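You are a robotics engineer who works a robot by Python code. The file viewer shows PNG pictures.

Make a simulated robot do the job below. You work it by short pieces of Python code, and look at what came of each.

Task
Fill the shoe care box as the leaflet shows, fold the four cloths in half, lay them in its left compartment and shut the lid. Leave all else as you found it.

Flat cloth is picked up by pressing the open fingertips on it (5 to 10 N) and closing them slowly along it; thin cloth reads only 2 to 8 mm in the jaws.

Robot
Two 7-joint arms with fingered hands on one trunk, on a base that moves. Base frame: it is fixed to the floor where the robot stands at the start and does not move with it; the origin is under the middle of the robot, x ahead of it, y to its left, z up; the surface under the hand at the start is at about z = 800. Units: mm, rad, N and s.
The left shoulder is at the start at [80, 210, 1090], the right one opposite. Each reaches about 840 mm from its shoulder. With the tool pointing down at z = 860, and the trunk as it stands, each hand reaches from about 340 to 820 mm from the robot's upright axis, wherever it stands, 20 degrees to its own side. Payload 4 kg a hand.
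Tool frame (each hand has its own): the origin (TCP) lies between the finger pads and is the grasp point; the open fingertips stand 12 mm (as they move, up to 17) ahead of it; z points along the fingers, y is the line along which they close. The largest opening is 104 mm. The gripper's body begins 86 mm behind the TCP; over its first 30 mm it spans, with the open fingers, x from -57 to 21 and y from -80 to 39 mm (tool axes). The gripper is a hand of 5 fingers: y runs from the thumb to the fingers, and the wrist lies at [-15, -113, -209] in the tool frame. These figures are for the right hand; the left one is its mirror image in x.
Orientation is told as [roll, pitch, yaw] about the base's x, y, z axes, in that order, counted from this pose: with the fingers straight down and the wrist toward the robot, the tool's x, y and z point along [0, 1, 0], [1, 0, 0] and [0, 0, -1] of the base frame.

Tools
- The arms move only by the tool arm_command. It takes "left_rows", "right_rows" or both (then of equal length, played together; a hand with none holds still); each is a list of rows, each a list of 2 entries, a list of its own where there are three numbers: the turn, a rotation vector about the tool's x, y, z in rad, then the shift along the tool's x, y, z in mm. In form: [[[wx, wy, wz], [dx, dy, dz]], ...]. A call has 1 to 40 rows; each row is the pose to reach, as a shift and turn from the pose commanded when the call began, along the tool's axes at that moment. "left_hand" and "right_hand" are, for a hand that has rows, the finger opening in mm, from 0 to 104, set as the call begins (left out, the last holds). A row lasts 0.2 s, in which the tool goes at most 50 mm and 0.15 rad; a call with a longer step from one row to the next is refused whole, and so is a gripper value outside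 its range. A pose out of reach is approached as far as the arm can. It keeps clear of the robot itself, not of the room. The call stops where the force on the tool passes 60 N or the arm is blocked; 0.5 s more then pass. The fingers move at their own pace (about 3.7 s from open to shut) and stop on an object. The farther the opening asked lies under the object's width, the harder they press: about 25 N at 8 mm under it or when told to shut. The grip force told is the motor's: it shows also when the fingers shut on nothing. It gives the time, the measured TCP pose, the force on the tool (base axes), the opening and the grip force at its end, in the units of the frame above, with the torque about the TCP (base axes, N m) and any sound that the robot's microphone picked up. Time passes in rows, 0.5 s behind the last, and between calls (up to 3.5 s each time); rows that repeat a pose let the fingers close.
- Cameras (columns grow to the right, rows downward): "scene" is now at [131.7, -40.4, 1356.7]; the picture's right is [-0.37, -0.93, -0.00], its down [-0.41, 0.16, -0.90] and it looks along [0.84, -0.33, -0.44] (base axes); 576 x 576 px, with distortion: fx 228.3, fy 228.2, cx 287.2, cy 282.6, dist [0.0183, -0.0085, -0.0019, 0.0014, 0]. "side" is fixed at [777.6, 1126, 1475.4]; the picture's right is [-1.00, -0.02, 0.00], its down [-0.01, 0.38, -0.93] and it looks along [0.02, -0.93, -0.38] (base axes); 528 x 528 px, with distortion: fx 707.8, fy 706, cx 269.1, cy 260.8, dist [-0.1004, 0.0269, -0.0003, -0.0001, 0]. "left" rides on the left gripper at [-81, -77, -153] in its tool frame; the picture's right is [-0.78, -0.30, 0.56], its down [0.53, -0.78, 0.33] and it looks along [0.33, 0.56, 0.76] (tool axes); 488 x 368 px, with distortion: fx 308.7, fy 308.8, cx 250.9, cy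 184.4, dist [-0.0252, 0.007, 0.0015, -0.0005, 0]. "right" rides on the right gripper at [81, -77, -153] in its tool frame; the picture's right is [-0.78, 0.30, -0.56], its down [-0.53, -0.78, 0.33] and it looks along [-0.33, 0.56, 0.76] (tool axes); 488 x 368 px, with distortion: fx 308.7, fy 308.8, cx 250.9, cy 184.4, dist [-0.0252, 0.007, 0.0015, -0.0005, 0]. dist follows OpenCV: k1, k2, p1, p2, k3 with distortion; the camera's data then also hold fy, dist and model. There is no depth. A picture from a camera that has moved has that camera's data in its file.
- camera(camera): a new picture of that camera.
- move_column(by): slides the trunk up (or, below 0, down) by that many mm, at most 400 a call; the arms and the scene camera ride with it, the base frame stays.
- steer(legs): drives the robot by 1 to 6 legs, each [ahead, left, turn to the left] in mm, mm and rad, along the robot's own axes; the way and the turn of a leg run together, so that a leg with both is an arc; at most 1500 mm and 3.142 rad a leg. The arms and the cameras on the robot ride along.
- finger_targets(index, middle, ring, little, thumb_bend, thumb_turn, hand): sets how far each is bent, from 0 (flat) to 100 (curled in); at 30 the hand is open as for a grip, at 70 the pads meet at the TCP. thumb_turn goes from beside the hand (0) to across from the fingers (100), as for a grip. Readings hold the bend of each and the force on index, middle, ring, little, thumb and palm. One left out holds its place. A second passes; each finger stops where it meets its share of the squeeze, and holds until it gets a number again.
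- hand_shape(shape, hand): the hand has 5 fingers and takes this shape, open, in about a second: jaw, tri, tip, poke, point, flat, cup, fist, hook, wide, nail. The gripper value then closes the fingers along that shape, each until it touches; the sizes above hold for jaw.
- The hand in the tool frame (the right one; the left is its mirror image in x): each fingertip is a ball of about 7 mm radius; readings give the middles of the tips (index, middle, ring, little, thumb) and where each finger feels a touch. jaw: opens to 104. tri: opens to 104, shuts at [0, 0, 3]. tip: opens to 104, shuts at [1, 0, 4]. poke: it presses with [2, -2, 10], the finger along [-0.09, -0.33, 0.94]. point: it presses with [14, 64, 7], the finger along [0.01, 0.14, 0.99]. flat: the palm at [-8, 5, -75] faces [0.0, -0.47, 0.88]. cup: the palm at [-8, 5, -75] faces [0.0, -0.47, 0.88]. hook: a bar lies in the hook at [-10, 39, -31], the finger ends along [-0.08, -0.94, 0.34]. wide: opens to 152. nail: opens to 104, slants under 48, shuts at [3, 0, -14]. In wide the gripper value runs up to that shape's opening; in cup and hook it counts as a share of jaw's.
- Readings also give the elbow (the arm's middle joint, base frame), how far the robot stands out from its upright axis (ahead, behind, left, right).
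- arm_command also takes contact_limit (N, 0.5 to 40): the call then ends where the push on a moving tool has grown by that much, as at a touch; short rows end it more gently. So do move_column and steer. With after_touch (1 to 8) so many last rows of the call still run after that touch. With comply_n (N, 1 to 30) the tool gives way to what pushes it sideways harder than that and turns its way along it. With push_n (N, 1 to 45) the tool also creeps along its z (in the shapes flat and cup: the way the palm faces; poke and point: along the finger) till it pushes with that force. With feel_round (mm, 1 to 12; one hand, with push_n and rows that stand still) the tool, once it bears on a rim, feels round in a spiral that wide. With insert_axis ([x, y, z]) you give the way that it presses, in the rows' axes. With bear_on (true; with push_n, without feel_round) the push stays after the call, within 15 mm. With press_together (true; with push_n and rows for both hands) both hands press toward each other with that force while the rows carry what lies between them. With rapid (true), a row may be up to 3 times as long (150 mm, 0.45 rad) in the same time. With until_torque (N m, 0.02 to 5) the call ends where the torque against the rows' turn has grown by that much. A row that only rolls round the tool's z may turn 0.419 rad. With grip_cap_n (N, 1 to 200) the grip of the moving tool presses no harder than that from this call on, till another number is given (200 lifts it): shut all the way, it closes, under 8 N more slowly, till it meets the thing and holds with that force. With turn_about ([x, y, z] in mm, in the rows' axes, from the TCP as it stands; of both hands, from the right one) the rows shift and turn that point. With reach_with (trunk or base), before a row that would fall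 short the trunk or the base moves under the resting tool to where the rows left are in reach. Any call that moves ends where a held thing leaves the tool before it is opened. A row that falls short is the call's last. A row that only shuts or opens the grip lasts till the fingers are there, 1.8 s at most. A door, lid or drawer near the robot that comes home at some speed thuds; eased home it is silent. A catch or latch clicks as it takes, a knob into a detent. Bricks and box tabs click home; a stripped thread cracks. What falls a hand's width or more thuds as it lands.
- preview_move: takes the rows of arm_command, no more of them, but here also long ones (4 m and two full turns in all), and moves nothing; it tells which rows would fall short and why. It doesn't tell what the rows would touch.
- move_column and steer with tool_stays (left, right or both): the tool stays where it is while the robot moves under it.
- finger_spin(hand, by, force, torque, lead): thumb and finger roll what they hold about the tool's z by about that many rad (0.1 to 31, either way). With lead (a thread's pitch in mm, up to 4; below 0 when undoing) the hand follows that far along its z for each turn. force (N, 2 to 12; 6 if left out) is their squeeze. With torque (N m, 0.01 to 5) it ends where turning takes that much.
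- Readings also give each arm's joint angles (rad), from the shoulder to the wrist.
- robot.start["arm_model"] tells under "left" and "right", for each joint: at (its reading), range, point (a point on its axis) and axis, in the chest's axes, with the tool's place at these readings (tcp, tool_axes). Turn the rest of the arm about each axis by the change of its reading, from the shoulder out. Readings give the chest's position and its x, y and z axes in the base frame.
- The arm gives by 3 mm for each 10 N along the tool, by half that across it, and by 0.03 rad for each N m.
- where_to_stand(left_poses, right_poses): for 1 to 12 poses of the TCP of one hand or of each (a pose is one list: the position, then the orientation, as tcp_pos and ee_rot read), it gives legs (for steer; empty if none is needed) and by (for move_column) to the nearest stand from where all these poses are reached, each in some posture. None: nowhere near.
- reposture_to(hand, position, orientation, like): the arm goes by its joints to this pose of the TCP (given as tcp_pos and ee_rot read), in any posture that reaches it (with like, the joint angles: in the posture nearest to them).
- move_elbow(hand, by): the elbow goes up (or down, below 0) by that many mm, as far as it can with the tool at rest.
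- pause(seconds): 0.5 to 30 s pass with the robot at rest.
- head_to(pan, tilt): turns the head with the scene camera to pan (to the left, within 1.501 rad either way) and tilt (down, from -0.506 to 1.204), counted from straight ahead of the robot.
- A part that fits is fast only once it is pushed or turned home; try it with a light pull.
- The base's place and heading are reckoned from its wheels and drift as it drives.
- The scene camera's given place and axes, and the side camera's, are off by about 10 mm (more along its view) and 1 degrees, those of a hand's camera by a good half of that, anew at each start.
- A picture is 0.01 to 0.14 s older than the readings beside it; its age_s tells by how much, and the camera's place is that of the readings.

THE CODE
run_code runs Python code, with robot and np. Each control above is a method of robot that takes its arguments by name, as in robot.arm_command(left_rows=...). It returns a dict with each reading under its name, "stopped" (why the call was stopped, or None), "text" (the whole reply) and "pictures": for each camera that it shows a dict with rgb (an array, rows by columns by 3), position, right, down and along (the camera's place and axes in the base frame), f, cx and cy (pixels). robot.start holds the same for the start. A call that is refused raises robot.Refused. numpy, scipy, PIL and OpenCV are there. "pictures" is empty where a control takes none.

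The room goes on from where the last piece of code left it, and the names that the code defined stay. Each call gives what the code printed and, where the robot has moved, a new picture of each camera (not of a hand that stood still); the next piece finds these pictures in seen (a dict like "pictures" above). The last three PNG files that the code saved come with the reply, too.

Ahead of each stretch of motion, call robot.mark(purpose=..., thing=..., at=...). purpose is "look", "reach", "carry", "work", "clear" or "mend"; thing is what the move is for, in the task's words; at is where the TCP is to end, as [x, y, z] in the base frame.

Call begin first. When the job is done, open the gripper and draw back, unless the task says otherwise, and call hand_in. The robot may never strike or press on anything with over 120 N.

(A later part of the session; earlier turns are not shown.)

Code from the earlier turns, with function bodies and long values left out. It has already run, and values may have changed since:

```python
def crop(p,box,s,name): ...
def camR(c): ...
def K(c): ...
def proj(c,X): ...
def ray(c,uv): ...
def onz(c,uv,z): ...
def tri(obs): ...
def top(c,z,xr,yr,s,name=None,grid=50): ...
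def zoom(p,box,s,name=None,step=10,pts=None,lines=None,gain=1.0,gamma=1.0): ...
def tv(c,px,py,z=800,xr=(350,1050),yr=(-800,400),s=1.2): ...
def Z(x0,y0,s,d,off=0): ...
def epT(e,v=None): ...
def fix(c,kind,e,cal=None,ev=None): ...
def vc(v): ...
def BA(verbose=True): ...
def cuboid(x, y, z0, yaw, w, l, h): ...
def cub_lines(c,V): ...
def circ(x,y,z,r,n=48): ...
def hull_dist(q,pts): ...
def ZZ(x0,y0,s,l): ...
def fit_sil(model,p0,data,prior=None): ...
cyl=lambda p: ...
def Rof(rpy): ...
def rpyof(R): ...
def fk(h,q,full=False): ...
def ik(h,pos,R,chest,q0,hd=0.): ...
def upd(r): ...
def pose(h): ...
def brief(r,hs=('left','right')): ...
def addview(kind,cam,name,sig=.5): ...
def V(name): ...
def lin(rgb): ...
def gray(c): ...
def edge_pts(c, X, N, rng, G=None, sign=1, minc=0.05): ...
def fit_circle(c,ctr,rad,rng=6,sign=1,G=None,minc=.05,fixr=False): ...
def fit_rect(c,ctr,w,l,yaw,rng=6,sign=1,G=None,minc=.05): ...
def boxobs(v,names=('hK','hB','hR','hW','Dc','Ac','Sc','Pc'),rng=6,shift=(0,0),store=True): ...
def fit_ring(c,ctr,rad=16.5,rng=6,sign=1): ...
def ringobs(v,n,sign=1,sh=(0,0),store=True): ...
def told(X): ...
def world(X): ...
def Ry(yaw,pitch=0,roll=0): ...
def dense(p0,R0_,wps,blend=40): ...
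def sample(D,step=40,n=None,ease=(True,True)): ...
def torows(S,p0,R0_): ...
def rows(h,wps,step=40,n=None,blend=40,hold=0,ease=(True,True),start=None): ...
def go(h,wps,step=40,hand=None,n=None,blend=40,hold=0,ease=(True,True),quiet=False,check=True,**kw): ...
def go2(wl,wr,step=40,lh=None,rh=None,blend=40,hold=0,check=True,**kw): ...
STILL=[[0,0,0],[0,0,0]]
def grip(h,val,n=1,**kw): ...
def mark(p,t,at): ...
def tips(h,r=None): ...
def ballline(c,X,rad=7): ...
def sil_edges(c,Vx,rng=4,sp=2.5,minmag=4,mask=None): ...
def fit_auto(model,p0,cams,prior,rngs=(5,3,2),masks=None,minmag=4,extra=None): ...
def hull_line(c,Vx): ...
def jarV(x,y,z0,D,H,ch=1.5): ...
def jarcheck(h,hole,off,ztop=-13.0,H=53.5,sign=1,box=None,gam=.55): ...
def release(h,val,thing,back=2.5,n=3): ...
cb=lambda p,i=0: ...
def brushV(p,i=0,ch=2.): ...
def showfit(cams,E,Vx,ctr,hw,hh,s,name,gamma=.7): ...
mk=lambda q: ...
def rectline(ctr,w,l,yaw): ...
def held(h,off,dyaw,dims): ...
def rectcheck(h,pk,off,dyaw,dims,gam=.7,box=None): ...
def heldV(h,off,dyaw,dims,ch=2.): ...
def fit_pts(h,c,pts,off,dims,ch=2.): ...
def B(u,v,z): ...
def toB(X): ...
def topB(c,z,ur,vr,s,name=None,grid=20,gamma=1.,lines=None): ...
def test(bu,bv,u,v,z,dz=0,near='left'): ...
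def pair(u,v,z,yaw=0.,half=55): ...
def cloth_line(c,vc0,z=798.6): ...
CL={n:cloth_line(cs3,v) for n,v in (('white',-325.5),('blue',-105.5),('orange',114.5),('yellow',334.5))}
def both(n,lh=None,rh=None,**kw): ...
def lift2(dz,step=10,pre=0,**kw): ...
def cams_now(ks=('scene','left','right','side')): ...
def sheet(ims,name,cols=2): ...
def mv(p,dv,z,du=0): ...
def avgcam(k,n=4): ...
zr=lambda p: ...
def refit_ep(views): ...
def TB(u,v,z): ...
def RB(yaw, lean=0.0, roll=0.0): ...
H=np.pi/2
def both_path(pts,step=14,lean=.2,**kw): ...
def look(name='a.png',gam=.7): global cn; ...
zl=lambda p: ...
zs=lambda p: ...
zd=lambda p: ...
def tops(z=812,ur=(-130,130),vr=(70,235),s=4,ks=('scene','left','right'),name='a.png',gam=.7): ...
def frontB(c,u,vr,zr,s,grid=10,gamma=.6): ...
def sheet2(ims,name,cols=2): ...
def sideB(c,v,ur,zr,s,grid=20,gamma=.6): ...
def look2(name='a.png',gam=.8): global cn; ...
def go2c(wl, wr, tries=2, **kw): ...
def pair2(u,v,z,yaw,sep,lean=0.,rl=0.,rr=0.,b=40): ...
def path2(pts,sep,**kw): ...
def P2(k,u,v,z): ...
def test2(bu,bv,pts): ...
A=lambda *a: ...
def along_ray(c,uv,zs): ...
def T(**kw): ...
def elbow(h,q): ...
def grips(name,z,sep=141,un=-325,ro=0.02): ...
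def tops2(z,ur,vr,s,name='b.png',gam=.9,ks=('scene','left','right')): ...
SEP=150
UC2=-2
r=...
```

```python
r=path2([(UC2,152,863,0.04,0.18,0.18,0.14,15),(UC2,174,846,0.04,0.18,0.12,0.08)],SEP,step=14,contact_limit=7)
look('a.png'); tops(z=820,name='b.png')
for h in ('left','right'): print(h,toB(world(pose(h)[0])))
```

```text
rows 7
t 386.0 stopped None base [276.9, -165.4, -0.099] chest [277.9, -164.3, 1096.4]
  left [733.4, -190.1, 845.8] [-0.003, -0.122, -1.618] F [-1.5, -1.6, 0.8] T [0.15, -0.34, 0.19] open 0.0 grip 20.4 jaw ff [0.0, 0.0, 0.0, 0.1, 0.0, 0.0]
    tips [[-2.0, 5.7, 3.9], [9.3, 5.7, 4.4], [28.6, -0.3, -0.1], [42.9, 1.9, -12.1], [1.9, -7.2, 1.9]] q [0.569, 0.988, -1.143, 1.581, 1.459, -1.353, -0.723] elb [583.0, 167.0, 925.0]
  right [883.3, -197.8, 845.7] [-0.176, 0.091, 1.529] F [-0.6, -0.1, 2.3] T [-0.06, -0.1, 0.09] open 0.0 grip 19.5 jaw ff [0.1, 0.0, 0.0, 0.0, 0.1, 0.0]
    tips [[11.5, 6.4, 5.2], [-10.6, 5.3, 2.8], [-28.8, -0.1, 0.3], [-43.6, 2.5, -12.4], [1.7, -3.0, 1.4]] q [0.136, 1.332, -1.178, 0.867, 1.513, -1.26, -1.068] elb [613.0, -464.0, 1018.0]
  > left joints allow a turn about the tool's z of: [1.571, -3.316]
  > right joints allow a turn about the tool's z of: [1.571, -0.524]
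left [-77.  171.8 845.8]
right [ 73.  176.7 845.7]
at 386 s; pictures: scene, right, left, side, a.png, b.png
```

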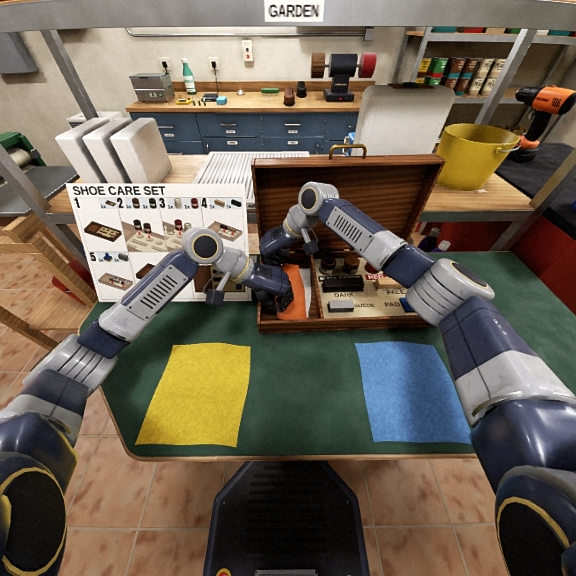

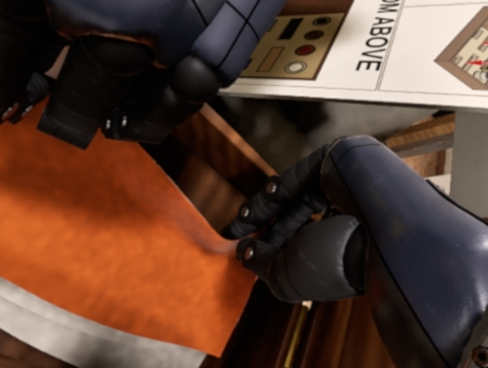

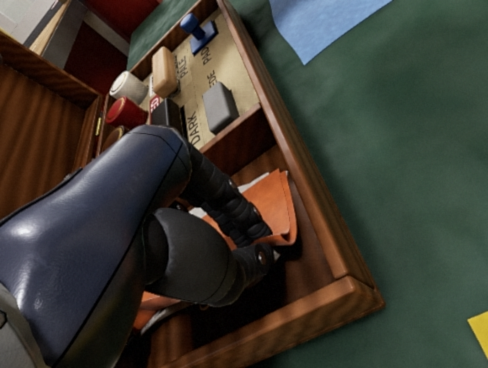

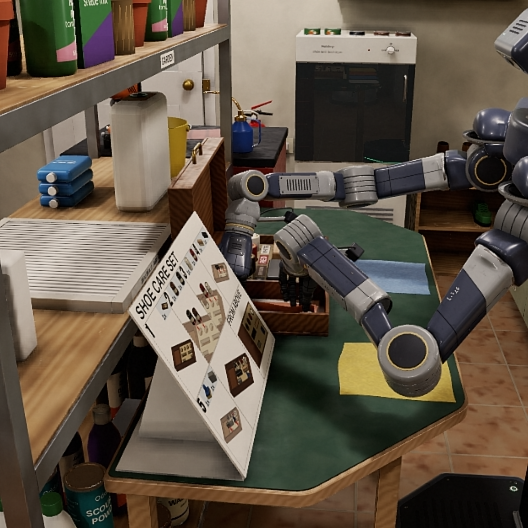

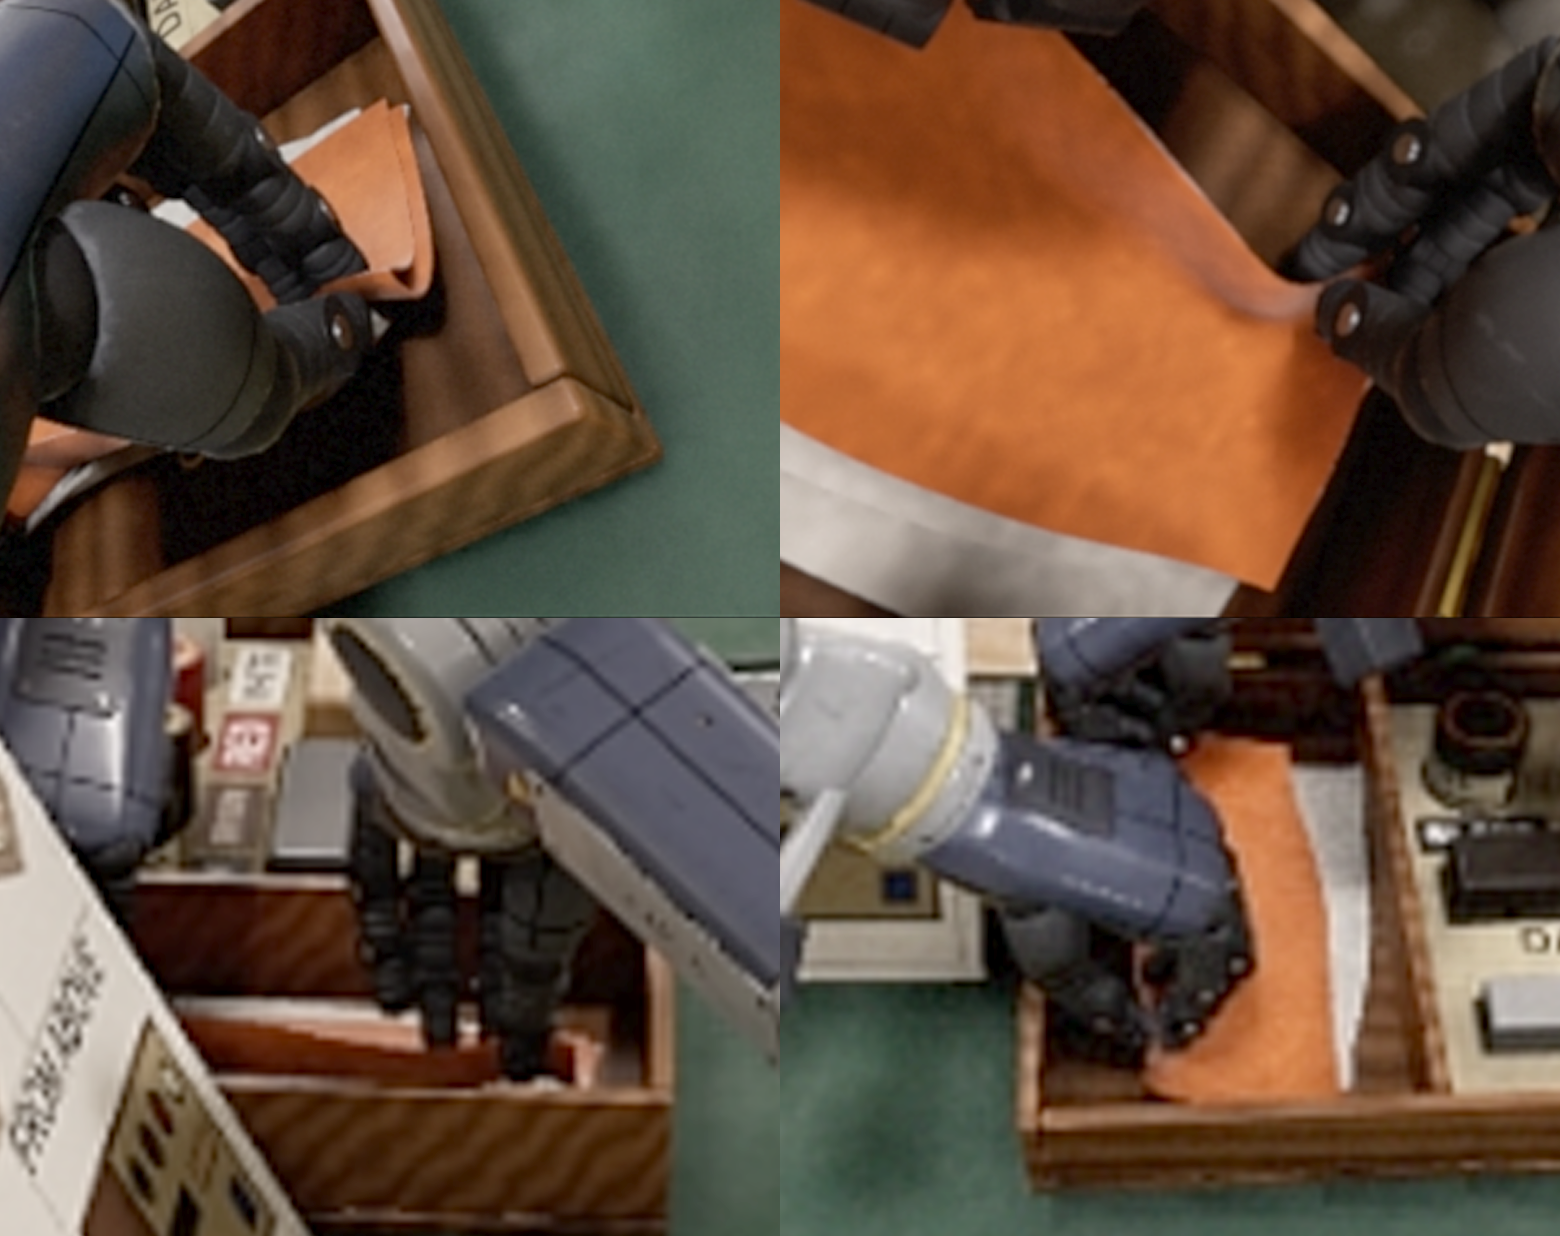

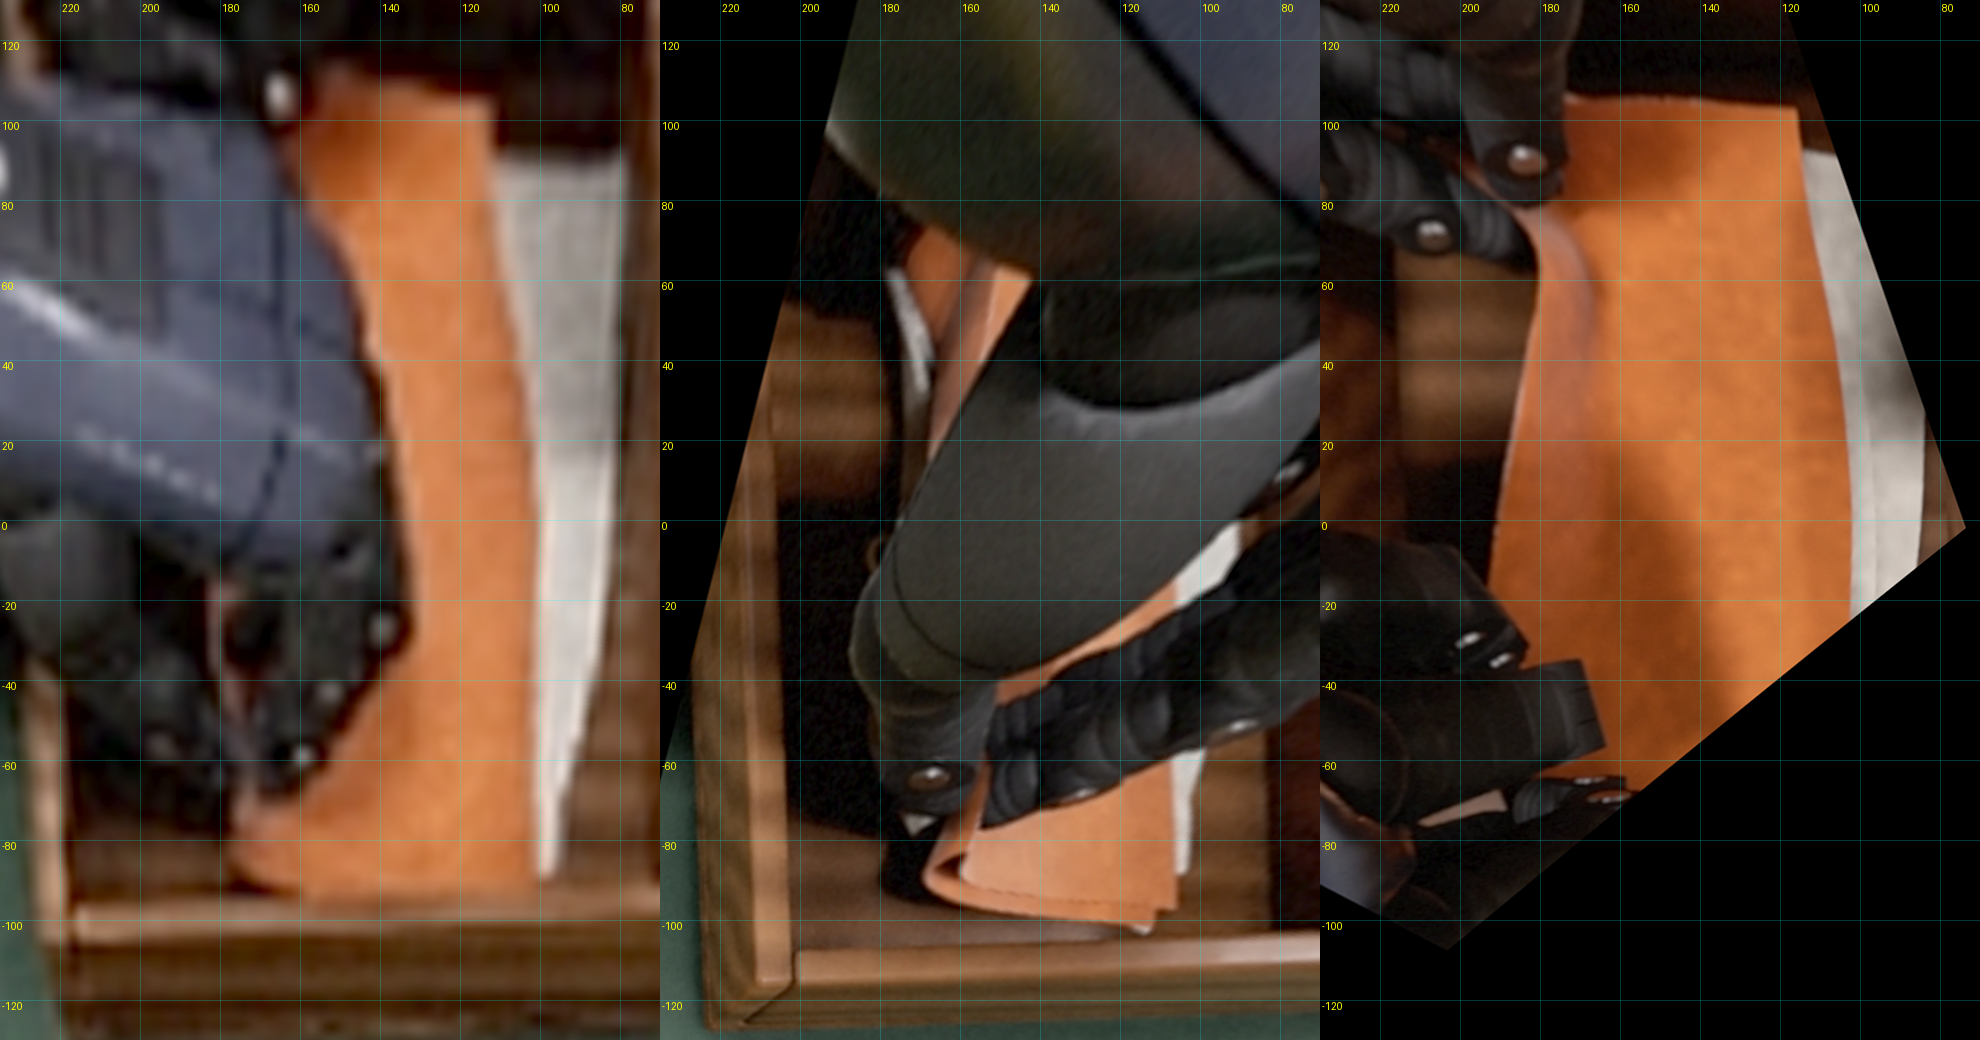

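```python
mark('clear','orange cloth',B(-100,170,915))
r=both(3,lh=14,rh=14)
r=go2([(TB(-77,184,850),RB(-H+.04,0,.08),6),(TB(-78,192,862),RB(-H+.04,0,.04),10),(TB(-110,160,915),RB(-H+.02))],
      [(TB(73,183,850),RB(H+.04,.18,-.02),6),(TB(72,187,862),RB(H+.04,.18,-.14),10),(TB(40,152,915),RB(H+.02,.12,-.05))],step=16)
look('a.png'); tops(z=820,name='b.png')
for h in ('left','right'): print(h,toB(world(pose(h)[0])))
```

```text
t 387.7 stopped None base [276.9, -165.4, -0.099] chest [277.9, -164.4, 1096.4]
  left [733.3, -190.4, 846.0] [-0.003, -0.122, -1.618] F [-1.6, -1.5, 0.8] T [0.15, -0.34, 0.19] open 15.4 grip 0.1 jaw ff [0.0, 0.0, 0.1, 0.1, 0.0, 0.0]
    tips [[-6.0, 13.9, 3.5], [10.4, 14.2, 4.2], [27.3, 15.1, -0.1], [41.6, 17.4, -12.2], [-0.1, -16.6, 3.1]] q [0.569, 0.988, -1.141, 1.581, 1.459, -1.353, -0.721] elb [583.0, 166.0, 925.0]
  right [883.3, -198.0, 845.9] [-0.176, 0.091, 1.527] F [-0.5, -0.1, 2.7] T [-0.07, -0.09, 0.09] open 12.2 grip 0.0 jaw ff [0.0, 0.0, 0.0, 0.0, 0.0, 0.0]
    tips [[5.8, 12.2, 3.7], [-10.2, 14.8, 4.2], [-28.0, 12.7, -0.4], [-43.7, 16.0, -12.1], [0.7, -11.8, 2.7]] q [0.136, 1.333, -1.178, 0.867, 1.513, -1.26, -1.068] elb [613.0, -464.0, 1018.0]
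  > left joints allow a turn about the tool's z of: [1.571, -3.316]
  > right joints allow a turn about the tool's z of: [1.571, -0.524]
rows 12
t 390.7 stopped None base [276.9, -165.4, -0.099] chest [277.8, -164.6, 1095.6]
  left [699.3, -199.6, 914.8] [-0.002, 0.0, -1.634] F [-0.4, 0.4, -0.4] T [-0.05, -0.14, -0.07] open 15.4 grip 0.1 jaw ff [0.0, 0.1, 0.0, 0.0, 0.0, 0.0]
    tips [[-6.0, 13.9, 3.5], [10.4, 14.2, 4.2], [27.3, 15.1, -0.1], [41.6, 17.4, -12.2], [-0.1, -16.6, 3.1]] q [0.473, 1.196, -1.087, 1.693, 1.506, -1.485, -0.447] elb [622.0, 156.0, 977.0]
  right [847.5, -220.0, 914.7] [-0.12, -0.051, 1.506] F [-1.4, 0.3, 1.8] T [-0.12, -0.08, 0.02] open 13.2 grip 0.1 jaw ff [0.0, 0.0, 0.1, 0.0, 0.1, 0.0]
    tips [[5.2, 14.1, 4.4], [-10.2, 14.8, 4.2], [-27.2, 14.7, -0.4], [-43.3, 17.1, -11.4], [-0.6, -15.2, 2.9]] q [0.307, 1.353, -1.087, 1.087, 1.625, -1.361, -0.955] elb [596.0, -510.0, 1022.0]
  > left joints allow a turn about the tool's z of: [2.443, -3.316]
  > right joints allow a turn about the tool's z of: [1.92, -1.047]
left [-110.2  159.5  914.8]
right [ 39.2 151.6 914.7]
at 391 s; pictures: scene, right, left, side, a.png, b.png
```

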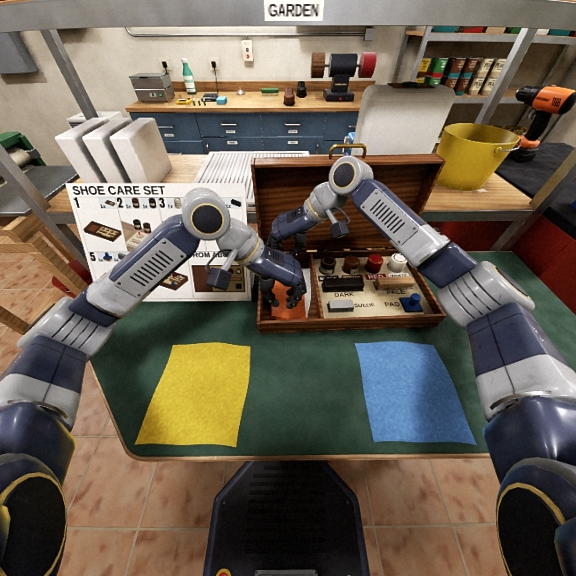

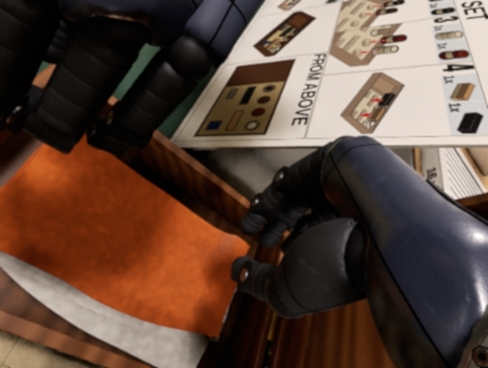

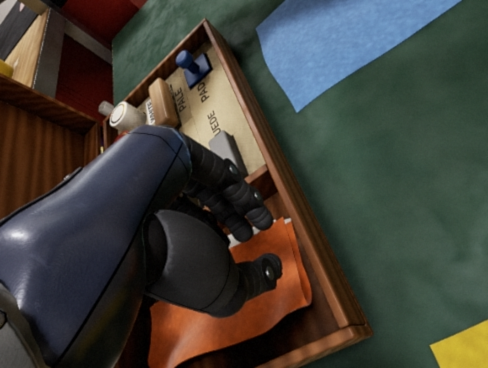

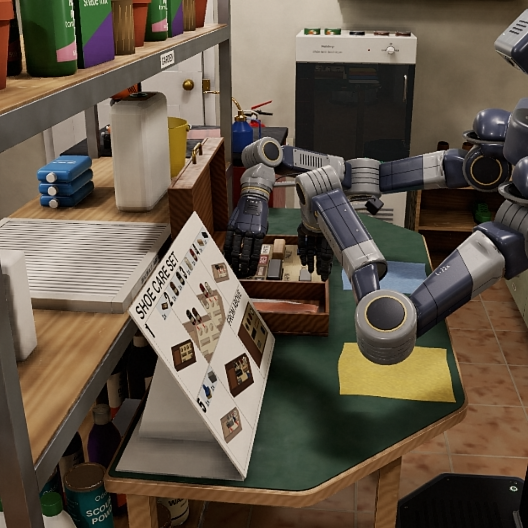

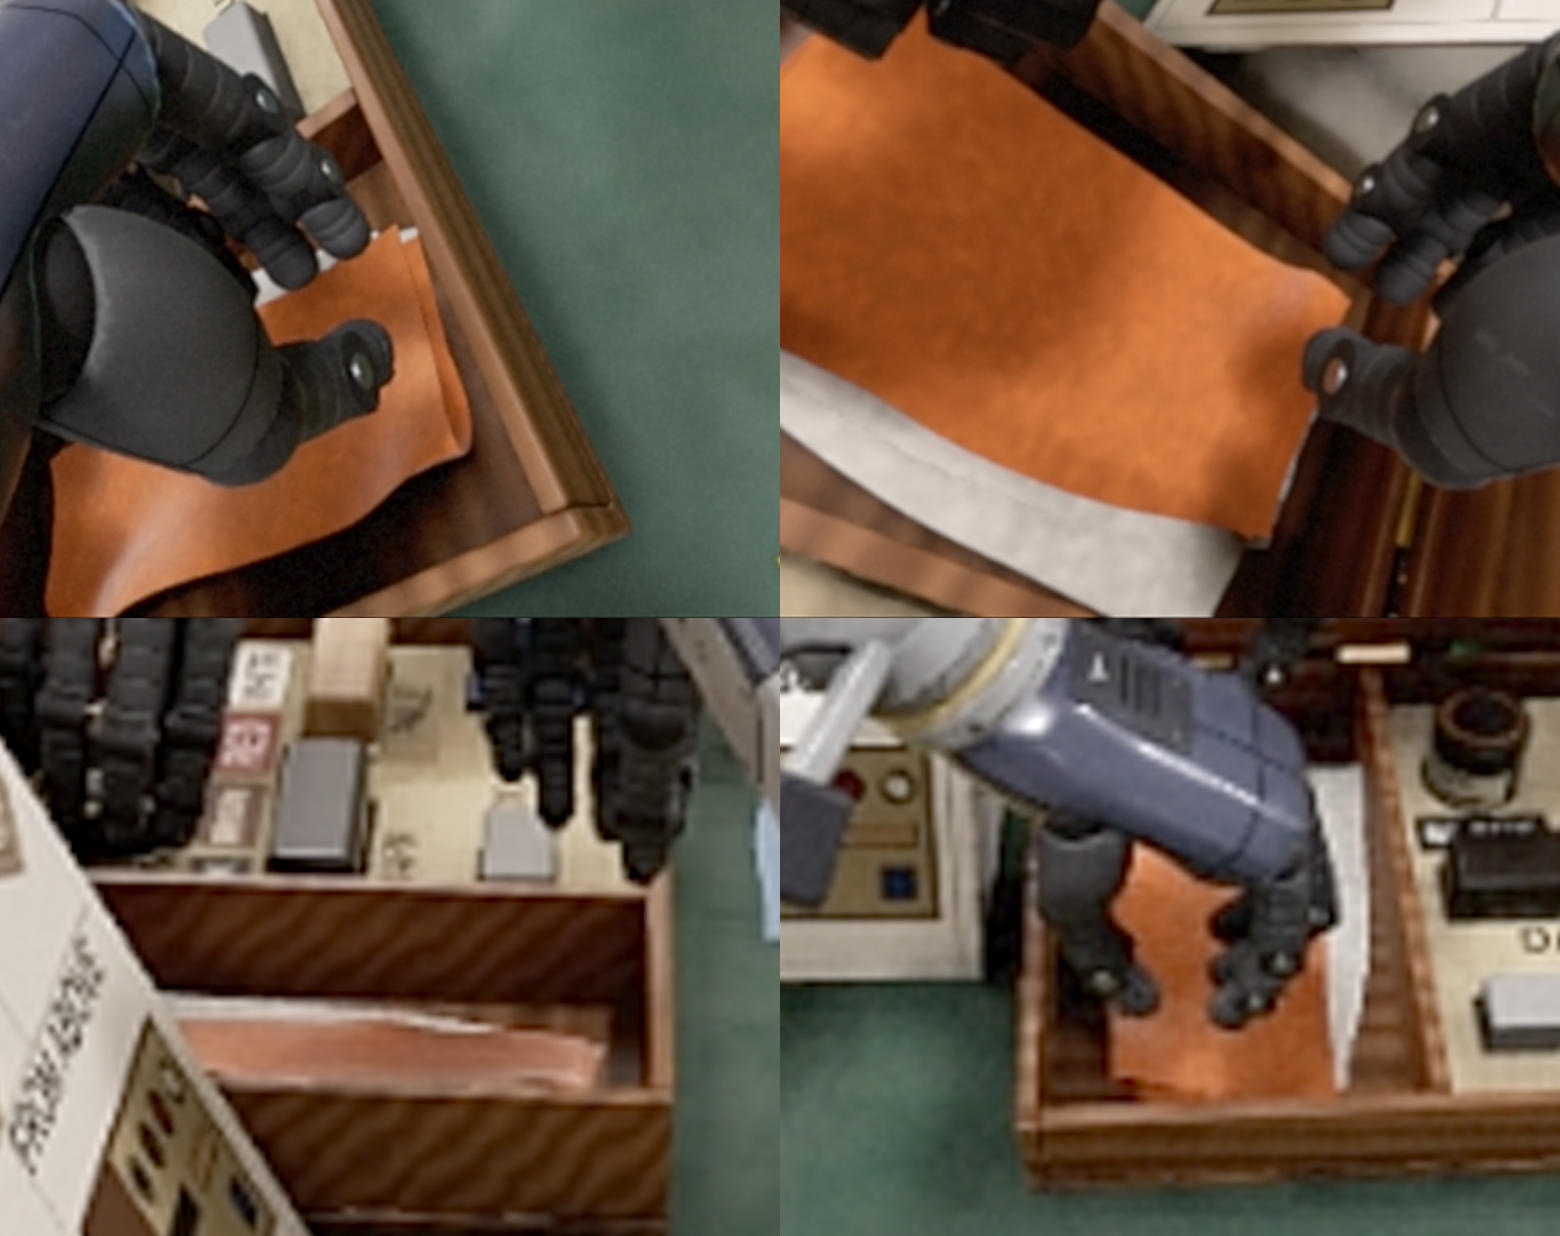

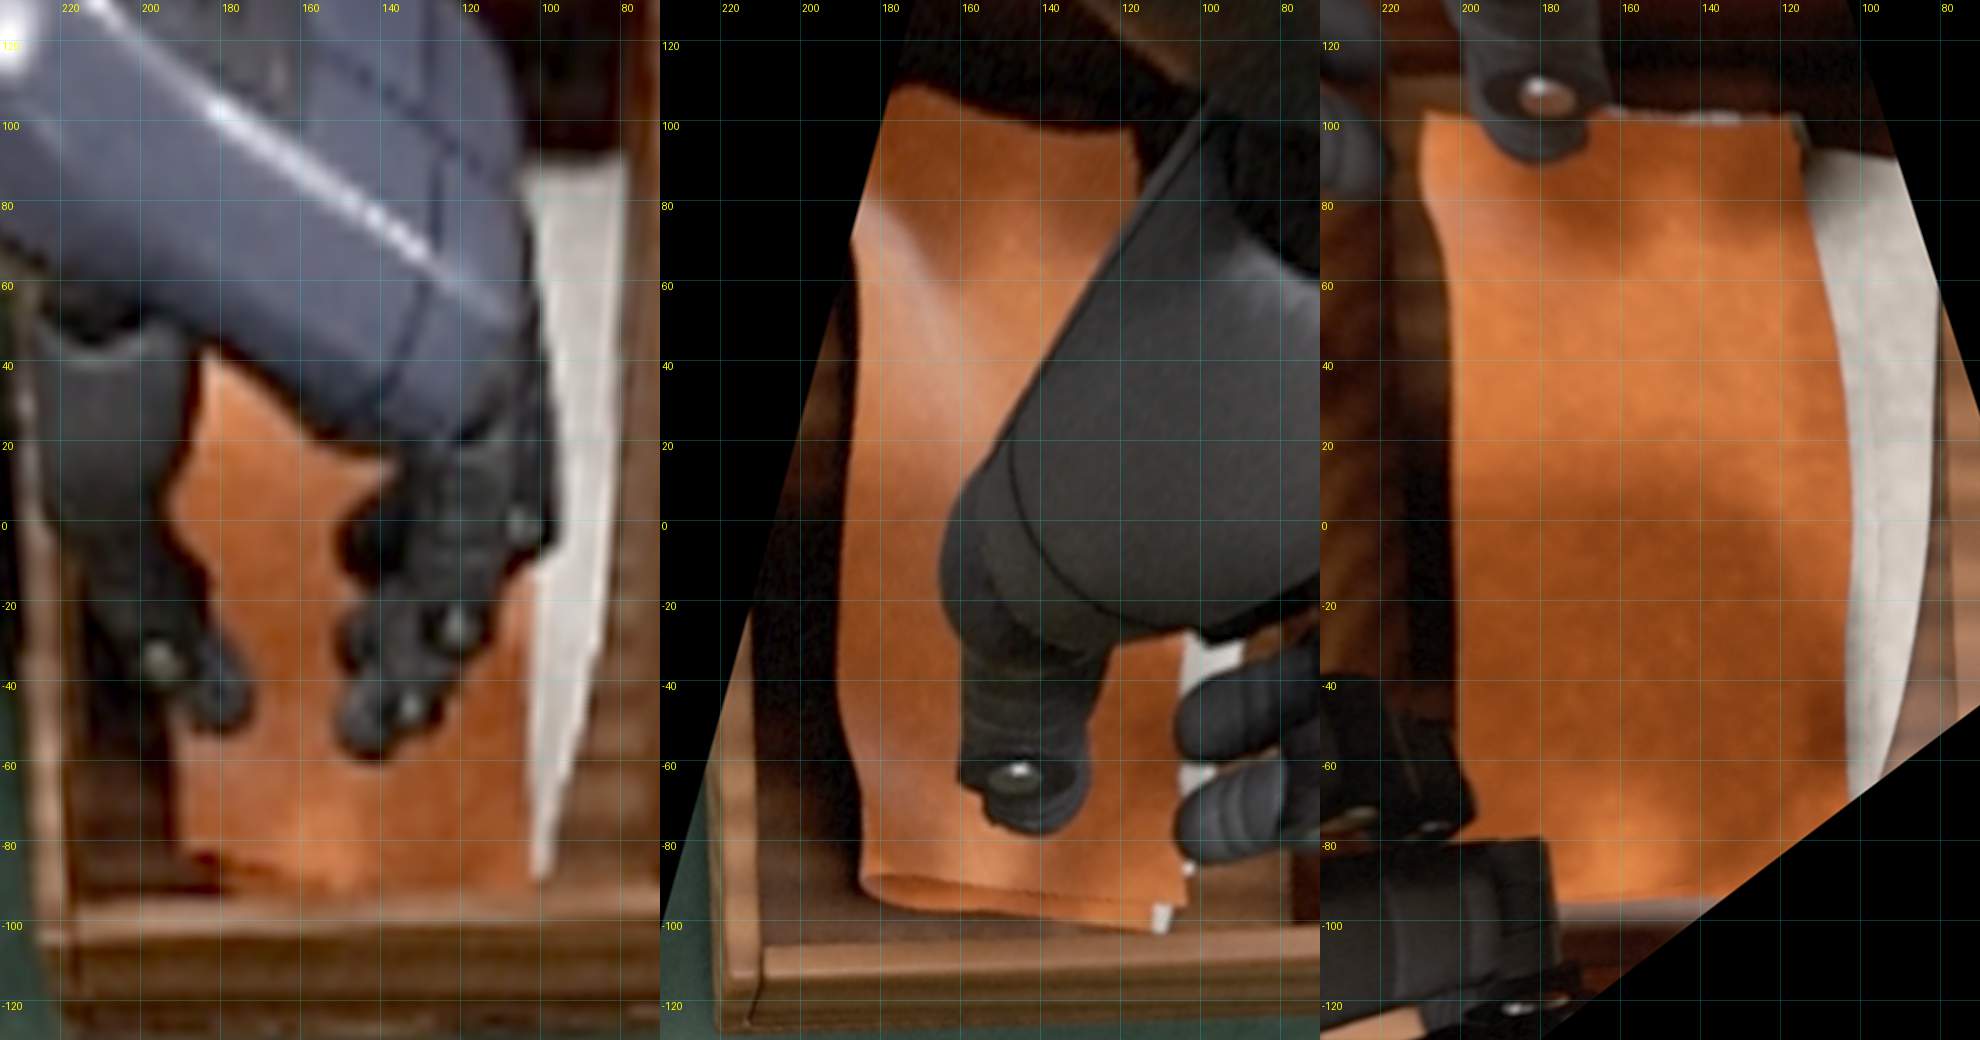

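```python
CL['blue']=(-105.6,-0.054)
ul,ur=grips('blue',850,sep=146)
mark('reach','blue cloth',B(-325,-101,813))
r=go2([(TB(-300,-75,912),RB(-H-.04),50),ul],[(TB(-172,-85,912),RB(H-.04),30),ur],step=44,lh=49,rh=49)
cn=cams_now(); tops2(799.5,(-370,-95),(-220,10),2.8)
for h in ('left','right'): print(h,toB(world(pose(h)[0])))
```

```text
rows 11
t 394.0 stopped None base [276.9, -165.4, -0.099] chest [276.3, -166.4, 1096.0]
  left [463.7, -441.4, 849.4] [0.002, -0.014, -1.709] F [-0.6, -0.3, -0.6] T [-0.08, -0.15, -0.11] open 47.8 grip 0.2 jaw ff [0.0, 0.0, 0.0, 0.0, 0.0, 0.1]
    tips [[-5.8, 31.0, 3.3], [11.0, 32.8, 4.0], [27.8, 31.7, 0.0], [43.0, 33.5, -11.9], [-0.2, -32.6, 3.2]] q [-0.372, 1.204, -1.351, 1.62, 1.009, -1.162, 0.311] elb [631.0, -70.0, 985.0]
  right [609.5, -461.7, 849.3] [0.0, -0.024, 1.438] F [0.0, -1.7, 2.2] T [-0.07, 0.01, 0.14] open 46.8 grip 0.0 jaw ff [0.0, 0.0, 0.0, 0.0, 0.0, 0.0]
    tips [[6.2, 30.7, 4.1], [-10.9, 30.6, 4.7], [-26.9, 32.3, 0.6], [-42.7, 33.1, -12.2], [0.3, -33.1, 3.0]] q [1.396, 1.033, -1.269, 1.812, 1.728, -1.702, -1.124] elb [337.0, -636.0, 938.0]
  > left joints allow a turn about the tool's z of: [2.094, -0.524]
  > right joints allow a turn about the tool's z of: [1.92, -2.443]
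left [-324.7 -101.2  849.4]
right [-177.7 -109.2  849.3]
at 394 s; pictures: scene, right, left, side, b.png
```

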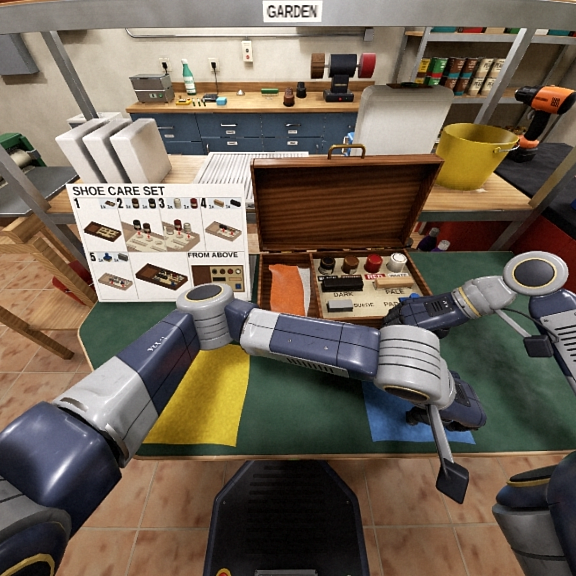

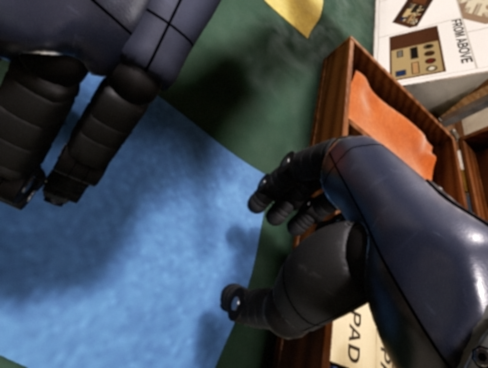

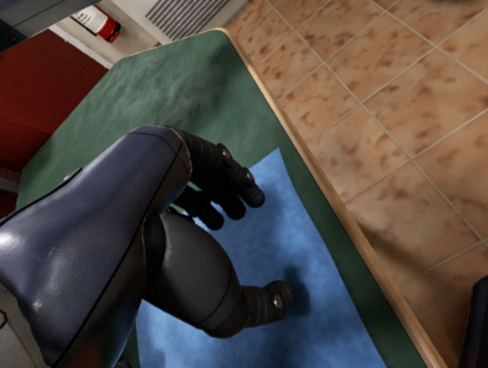

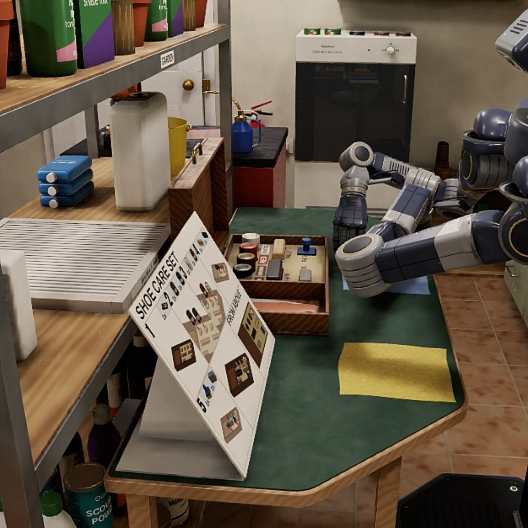

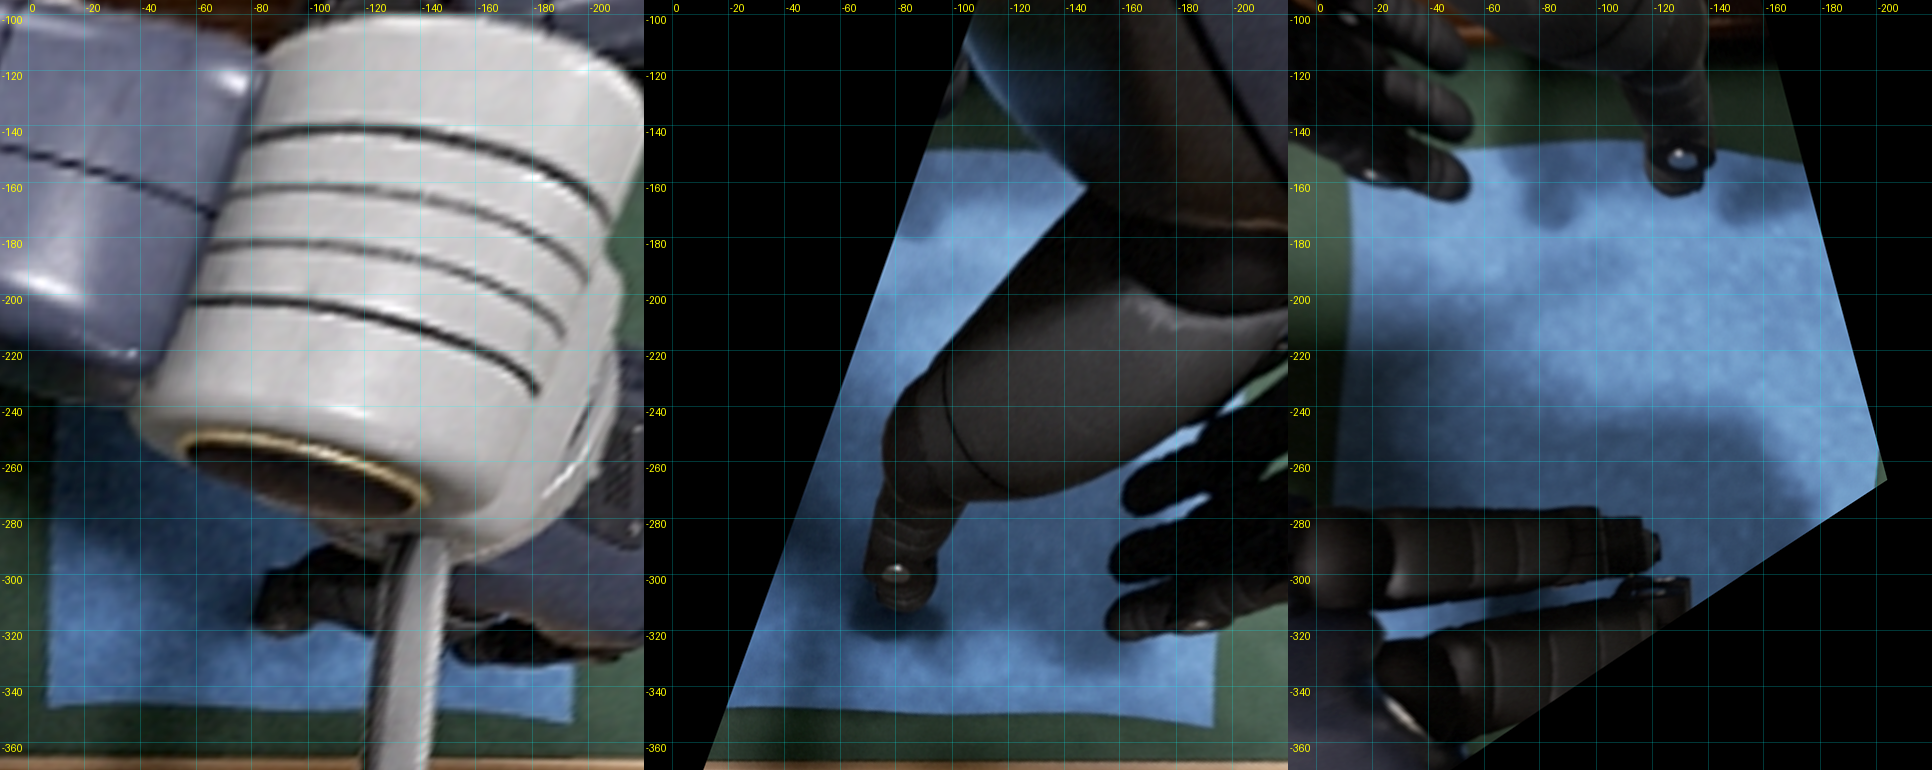

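```python
y=-0.054
r=go2([(TB(-325,-100.8,813.5),RB(-H+y,0,.02))],[(TB(-180,-107.5,833),RB(H+y,0.03,-.02))],step=14)
mark('work','blue cloth',B(-325,-101,836))
r=upd(robot.arm_command(left_rows=[STILL]*3,push_n=9)); brief(r,('left',))
r=upd(robot.arm_command(left_rows=[STILL]*3,left_hand=14,push_n=8,grip_cap_n=20)); brief(r,('left',))
look2('a.png'); tops2(799.5,(-370,-125),(-220,10),2.8)
```

```text
rows 5
t 395.3 stopped None base [276.9, -165.4, -0.097] chest [276.4, -166.4, 1096.0]
  left [463.3, -441.1, 813.1] [0.0, -0.021, -1.709] F [-1.1, -1.0, 0.1] T [0.04, -0.26, -0.01] open 47.8 grip 0.0 jaw ff [0.1, 0.0, 0.0, 0.0, 0.1, 0.1]
    tips [[-5.8, 31.0, 3.3], [11.0, 32.8, 4.0], [27.8, 31.7, 0.0], [43.0, 33.5, -11.9], [-0.2, -32.6, 3.2]] q [-0.354, 1.122, -1.403, 1.602, 0.937, -1.091, 0.291] elb [624.0, -61.0, 963.0]
  right [607.4, -459.6, 832.5] [-0.03, -0.021, 1.428] F [1.0, -1.1, 2.1] T [0.08, 0.09, 0.14] open 46.8 grip 0.0 jaw ff [0.1, 0.1, 0.1, 0.0, 0.0, 0.1]
    tips [[6.2, 30.7, 4.1], [-10.9, 30.6, 4.7], [-26.9, 32.3, 0.6], [-42.7, 33.1, -12.2], [0.3, -33.1, 3.0]] q [1.44, 0.981, -1.309, 1.841, 1.665, -1.674, -1.159] elb [325.0, -628.0, 925.0]
  > left joints allow a turn about the tool's z of: [1.745, -0.698]
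  > right joints allow a turn about the tool's z of: [1.92, -2.443]
t 396.3 stopped None base [276.8, -165.4, -0.099] chest [275.7, -165.9, 1096.1]
  left [463.1, -441.6, 811.6] [0.0, -0.017, -1.71] F [-1.3, -0.2, 10.8] T [0.41, -0.29, -0.01] open 48.4 grip 0.0 jaw ff [0.0, 0.1, 0.1, 0.0, 2.9, 0.1]
    tips [[-5.8, 31.0, 3.3], [11.0, 32.8, 4.0], [27.8, 31.7, 0.0], [43.0, 33.5, -11.9], [-0.2, -32.6, 3.2]] q [-0.358, 1.121, -1.403, 1.595, 0.937, -1.093, 0.288] elb [624.0, -62.0, 962.0]
  > left_touch: [-, -, -, -, [-4.5, -36.5, 11.3]]
  > left joints allow a turn about the tool's z of: [1.745, -0.698]
t 398.6 stopped None base [276.9, -165.5, -0.099] chest [275.9, -166.3, 1096.1]
  left [463.6, -443.5, 811.0] [0.0, -0.033, -1.709] F [0.4, -2.3, 10.4] T [-0.19, 0.06, -0.07] open 7.6 grip 0.8 jaw ff [0.1, 0.1, 0.0, 0.1, 0.8, 0.0]
    tips [[-5.8, 6.2, 2.9], [11.3, 9.0, 3.9], [27.7, 3.7, 0.7], [42.8, 6.4, -12.2], [-0.7, -9.7, 3.0]] q [-0.351, 1.11, -1.403, 1.599, 0.925, -1.077, 0.286] elb [623.0, -59.0, 960.0]
  > left_touch: [-, -, -, -, [-4.2, -13.3, 11.2]]
  > left joints allow a turn about the tool's z of: [1.745, -0.698]
at 399 s; pictures: scene, right, left, side, a.png, b.png
```

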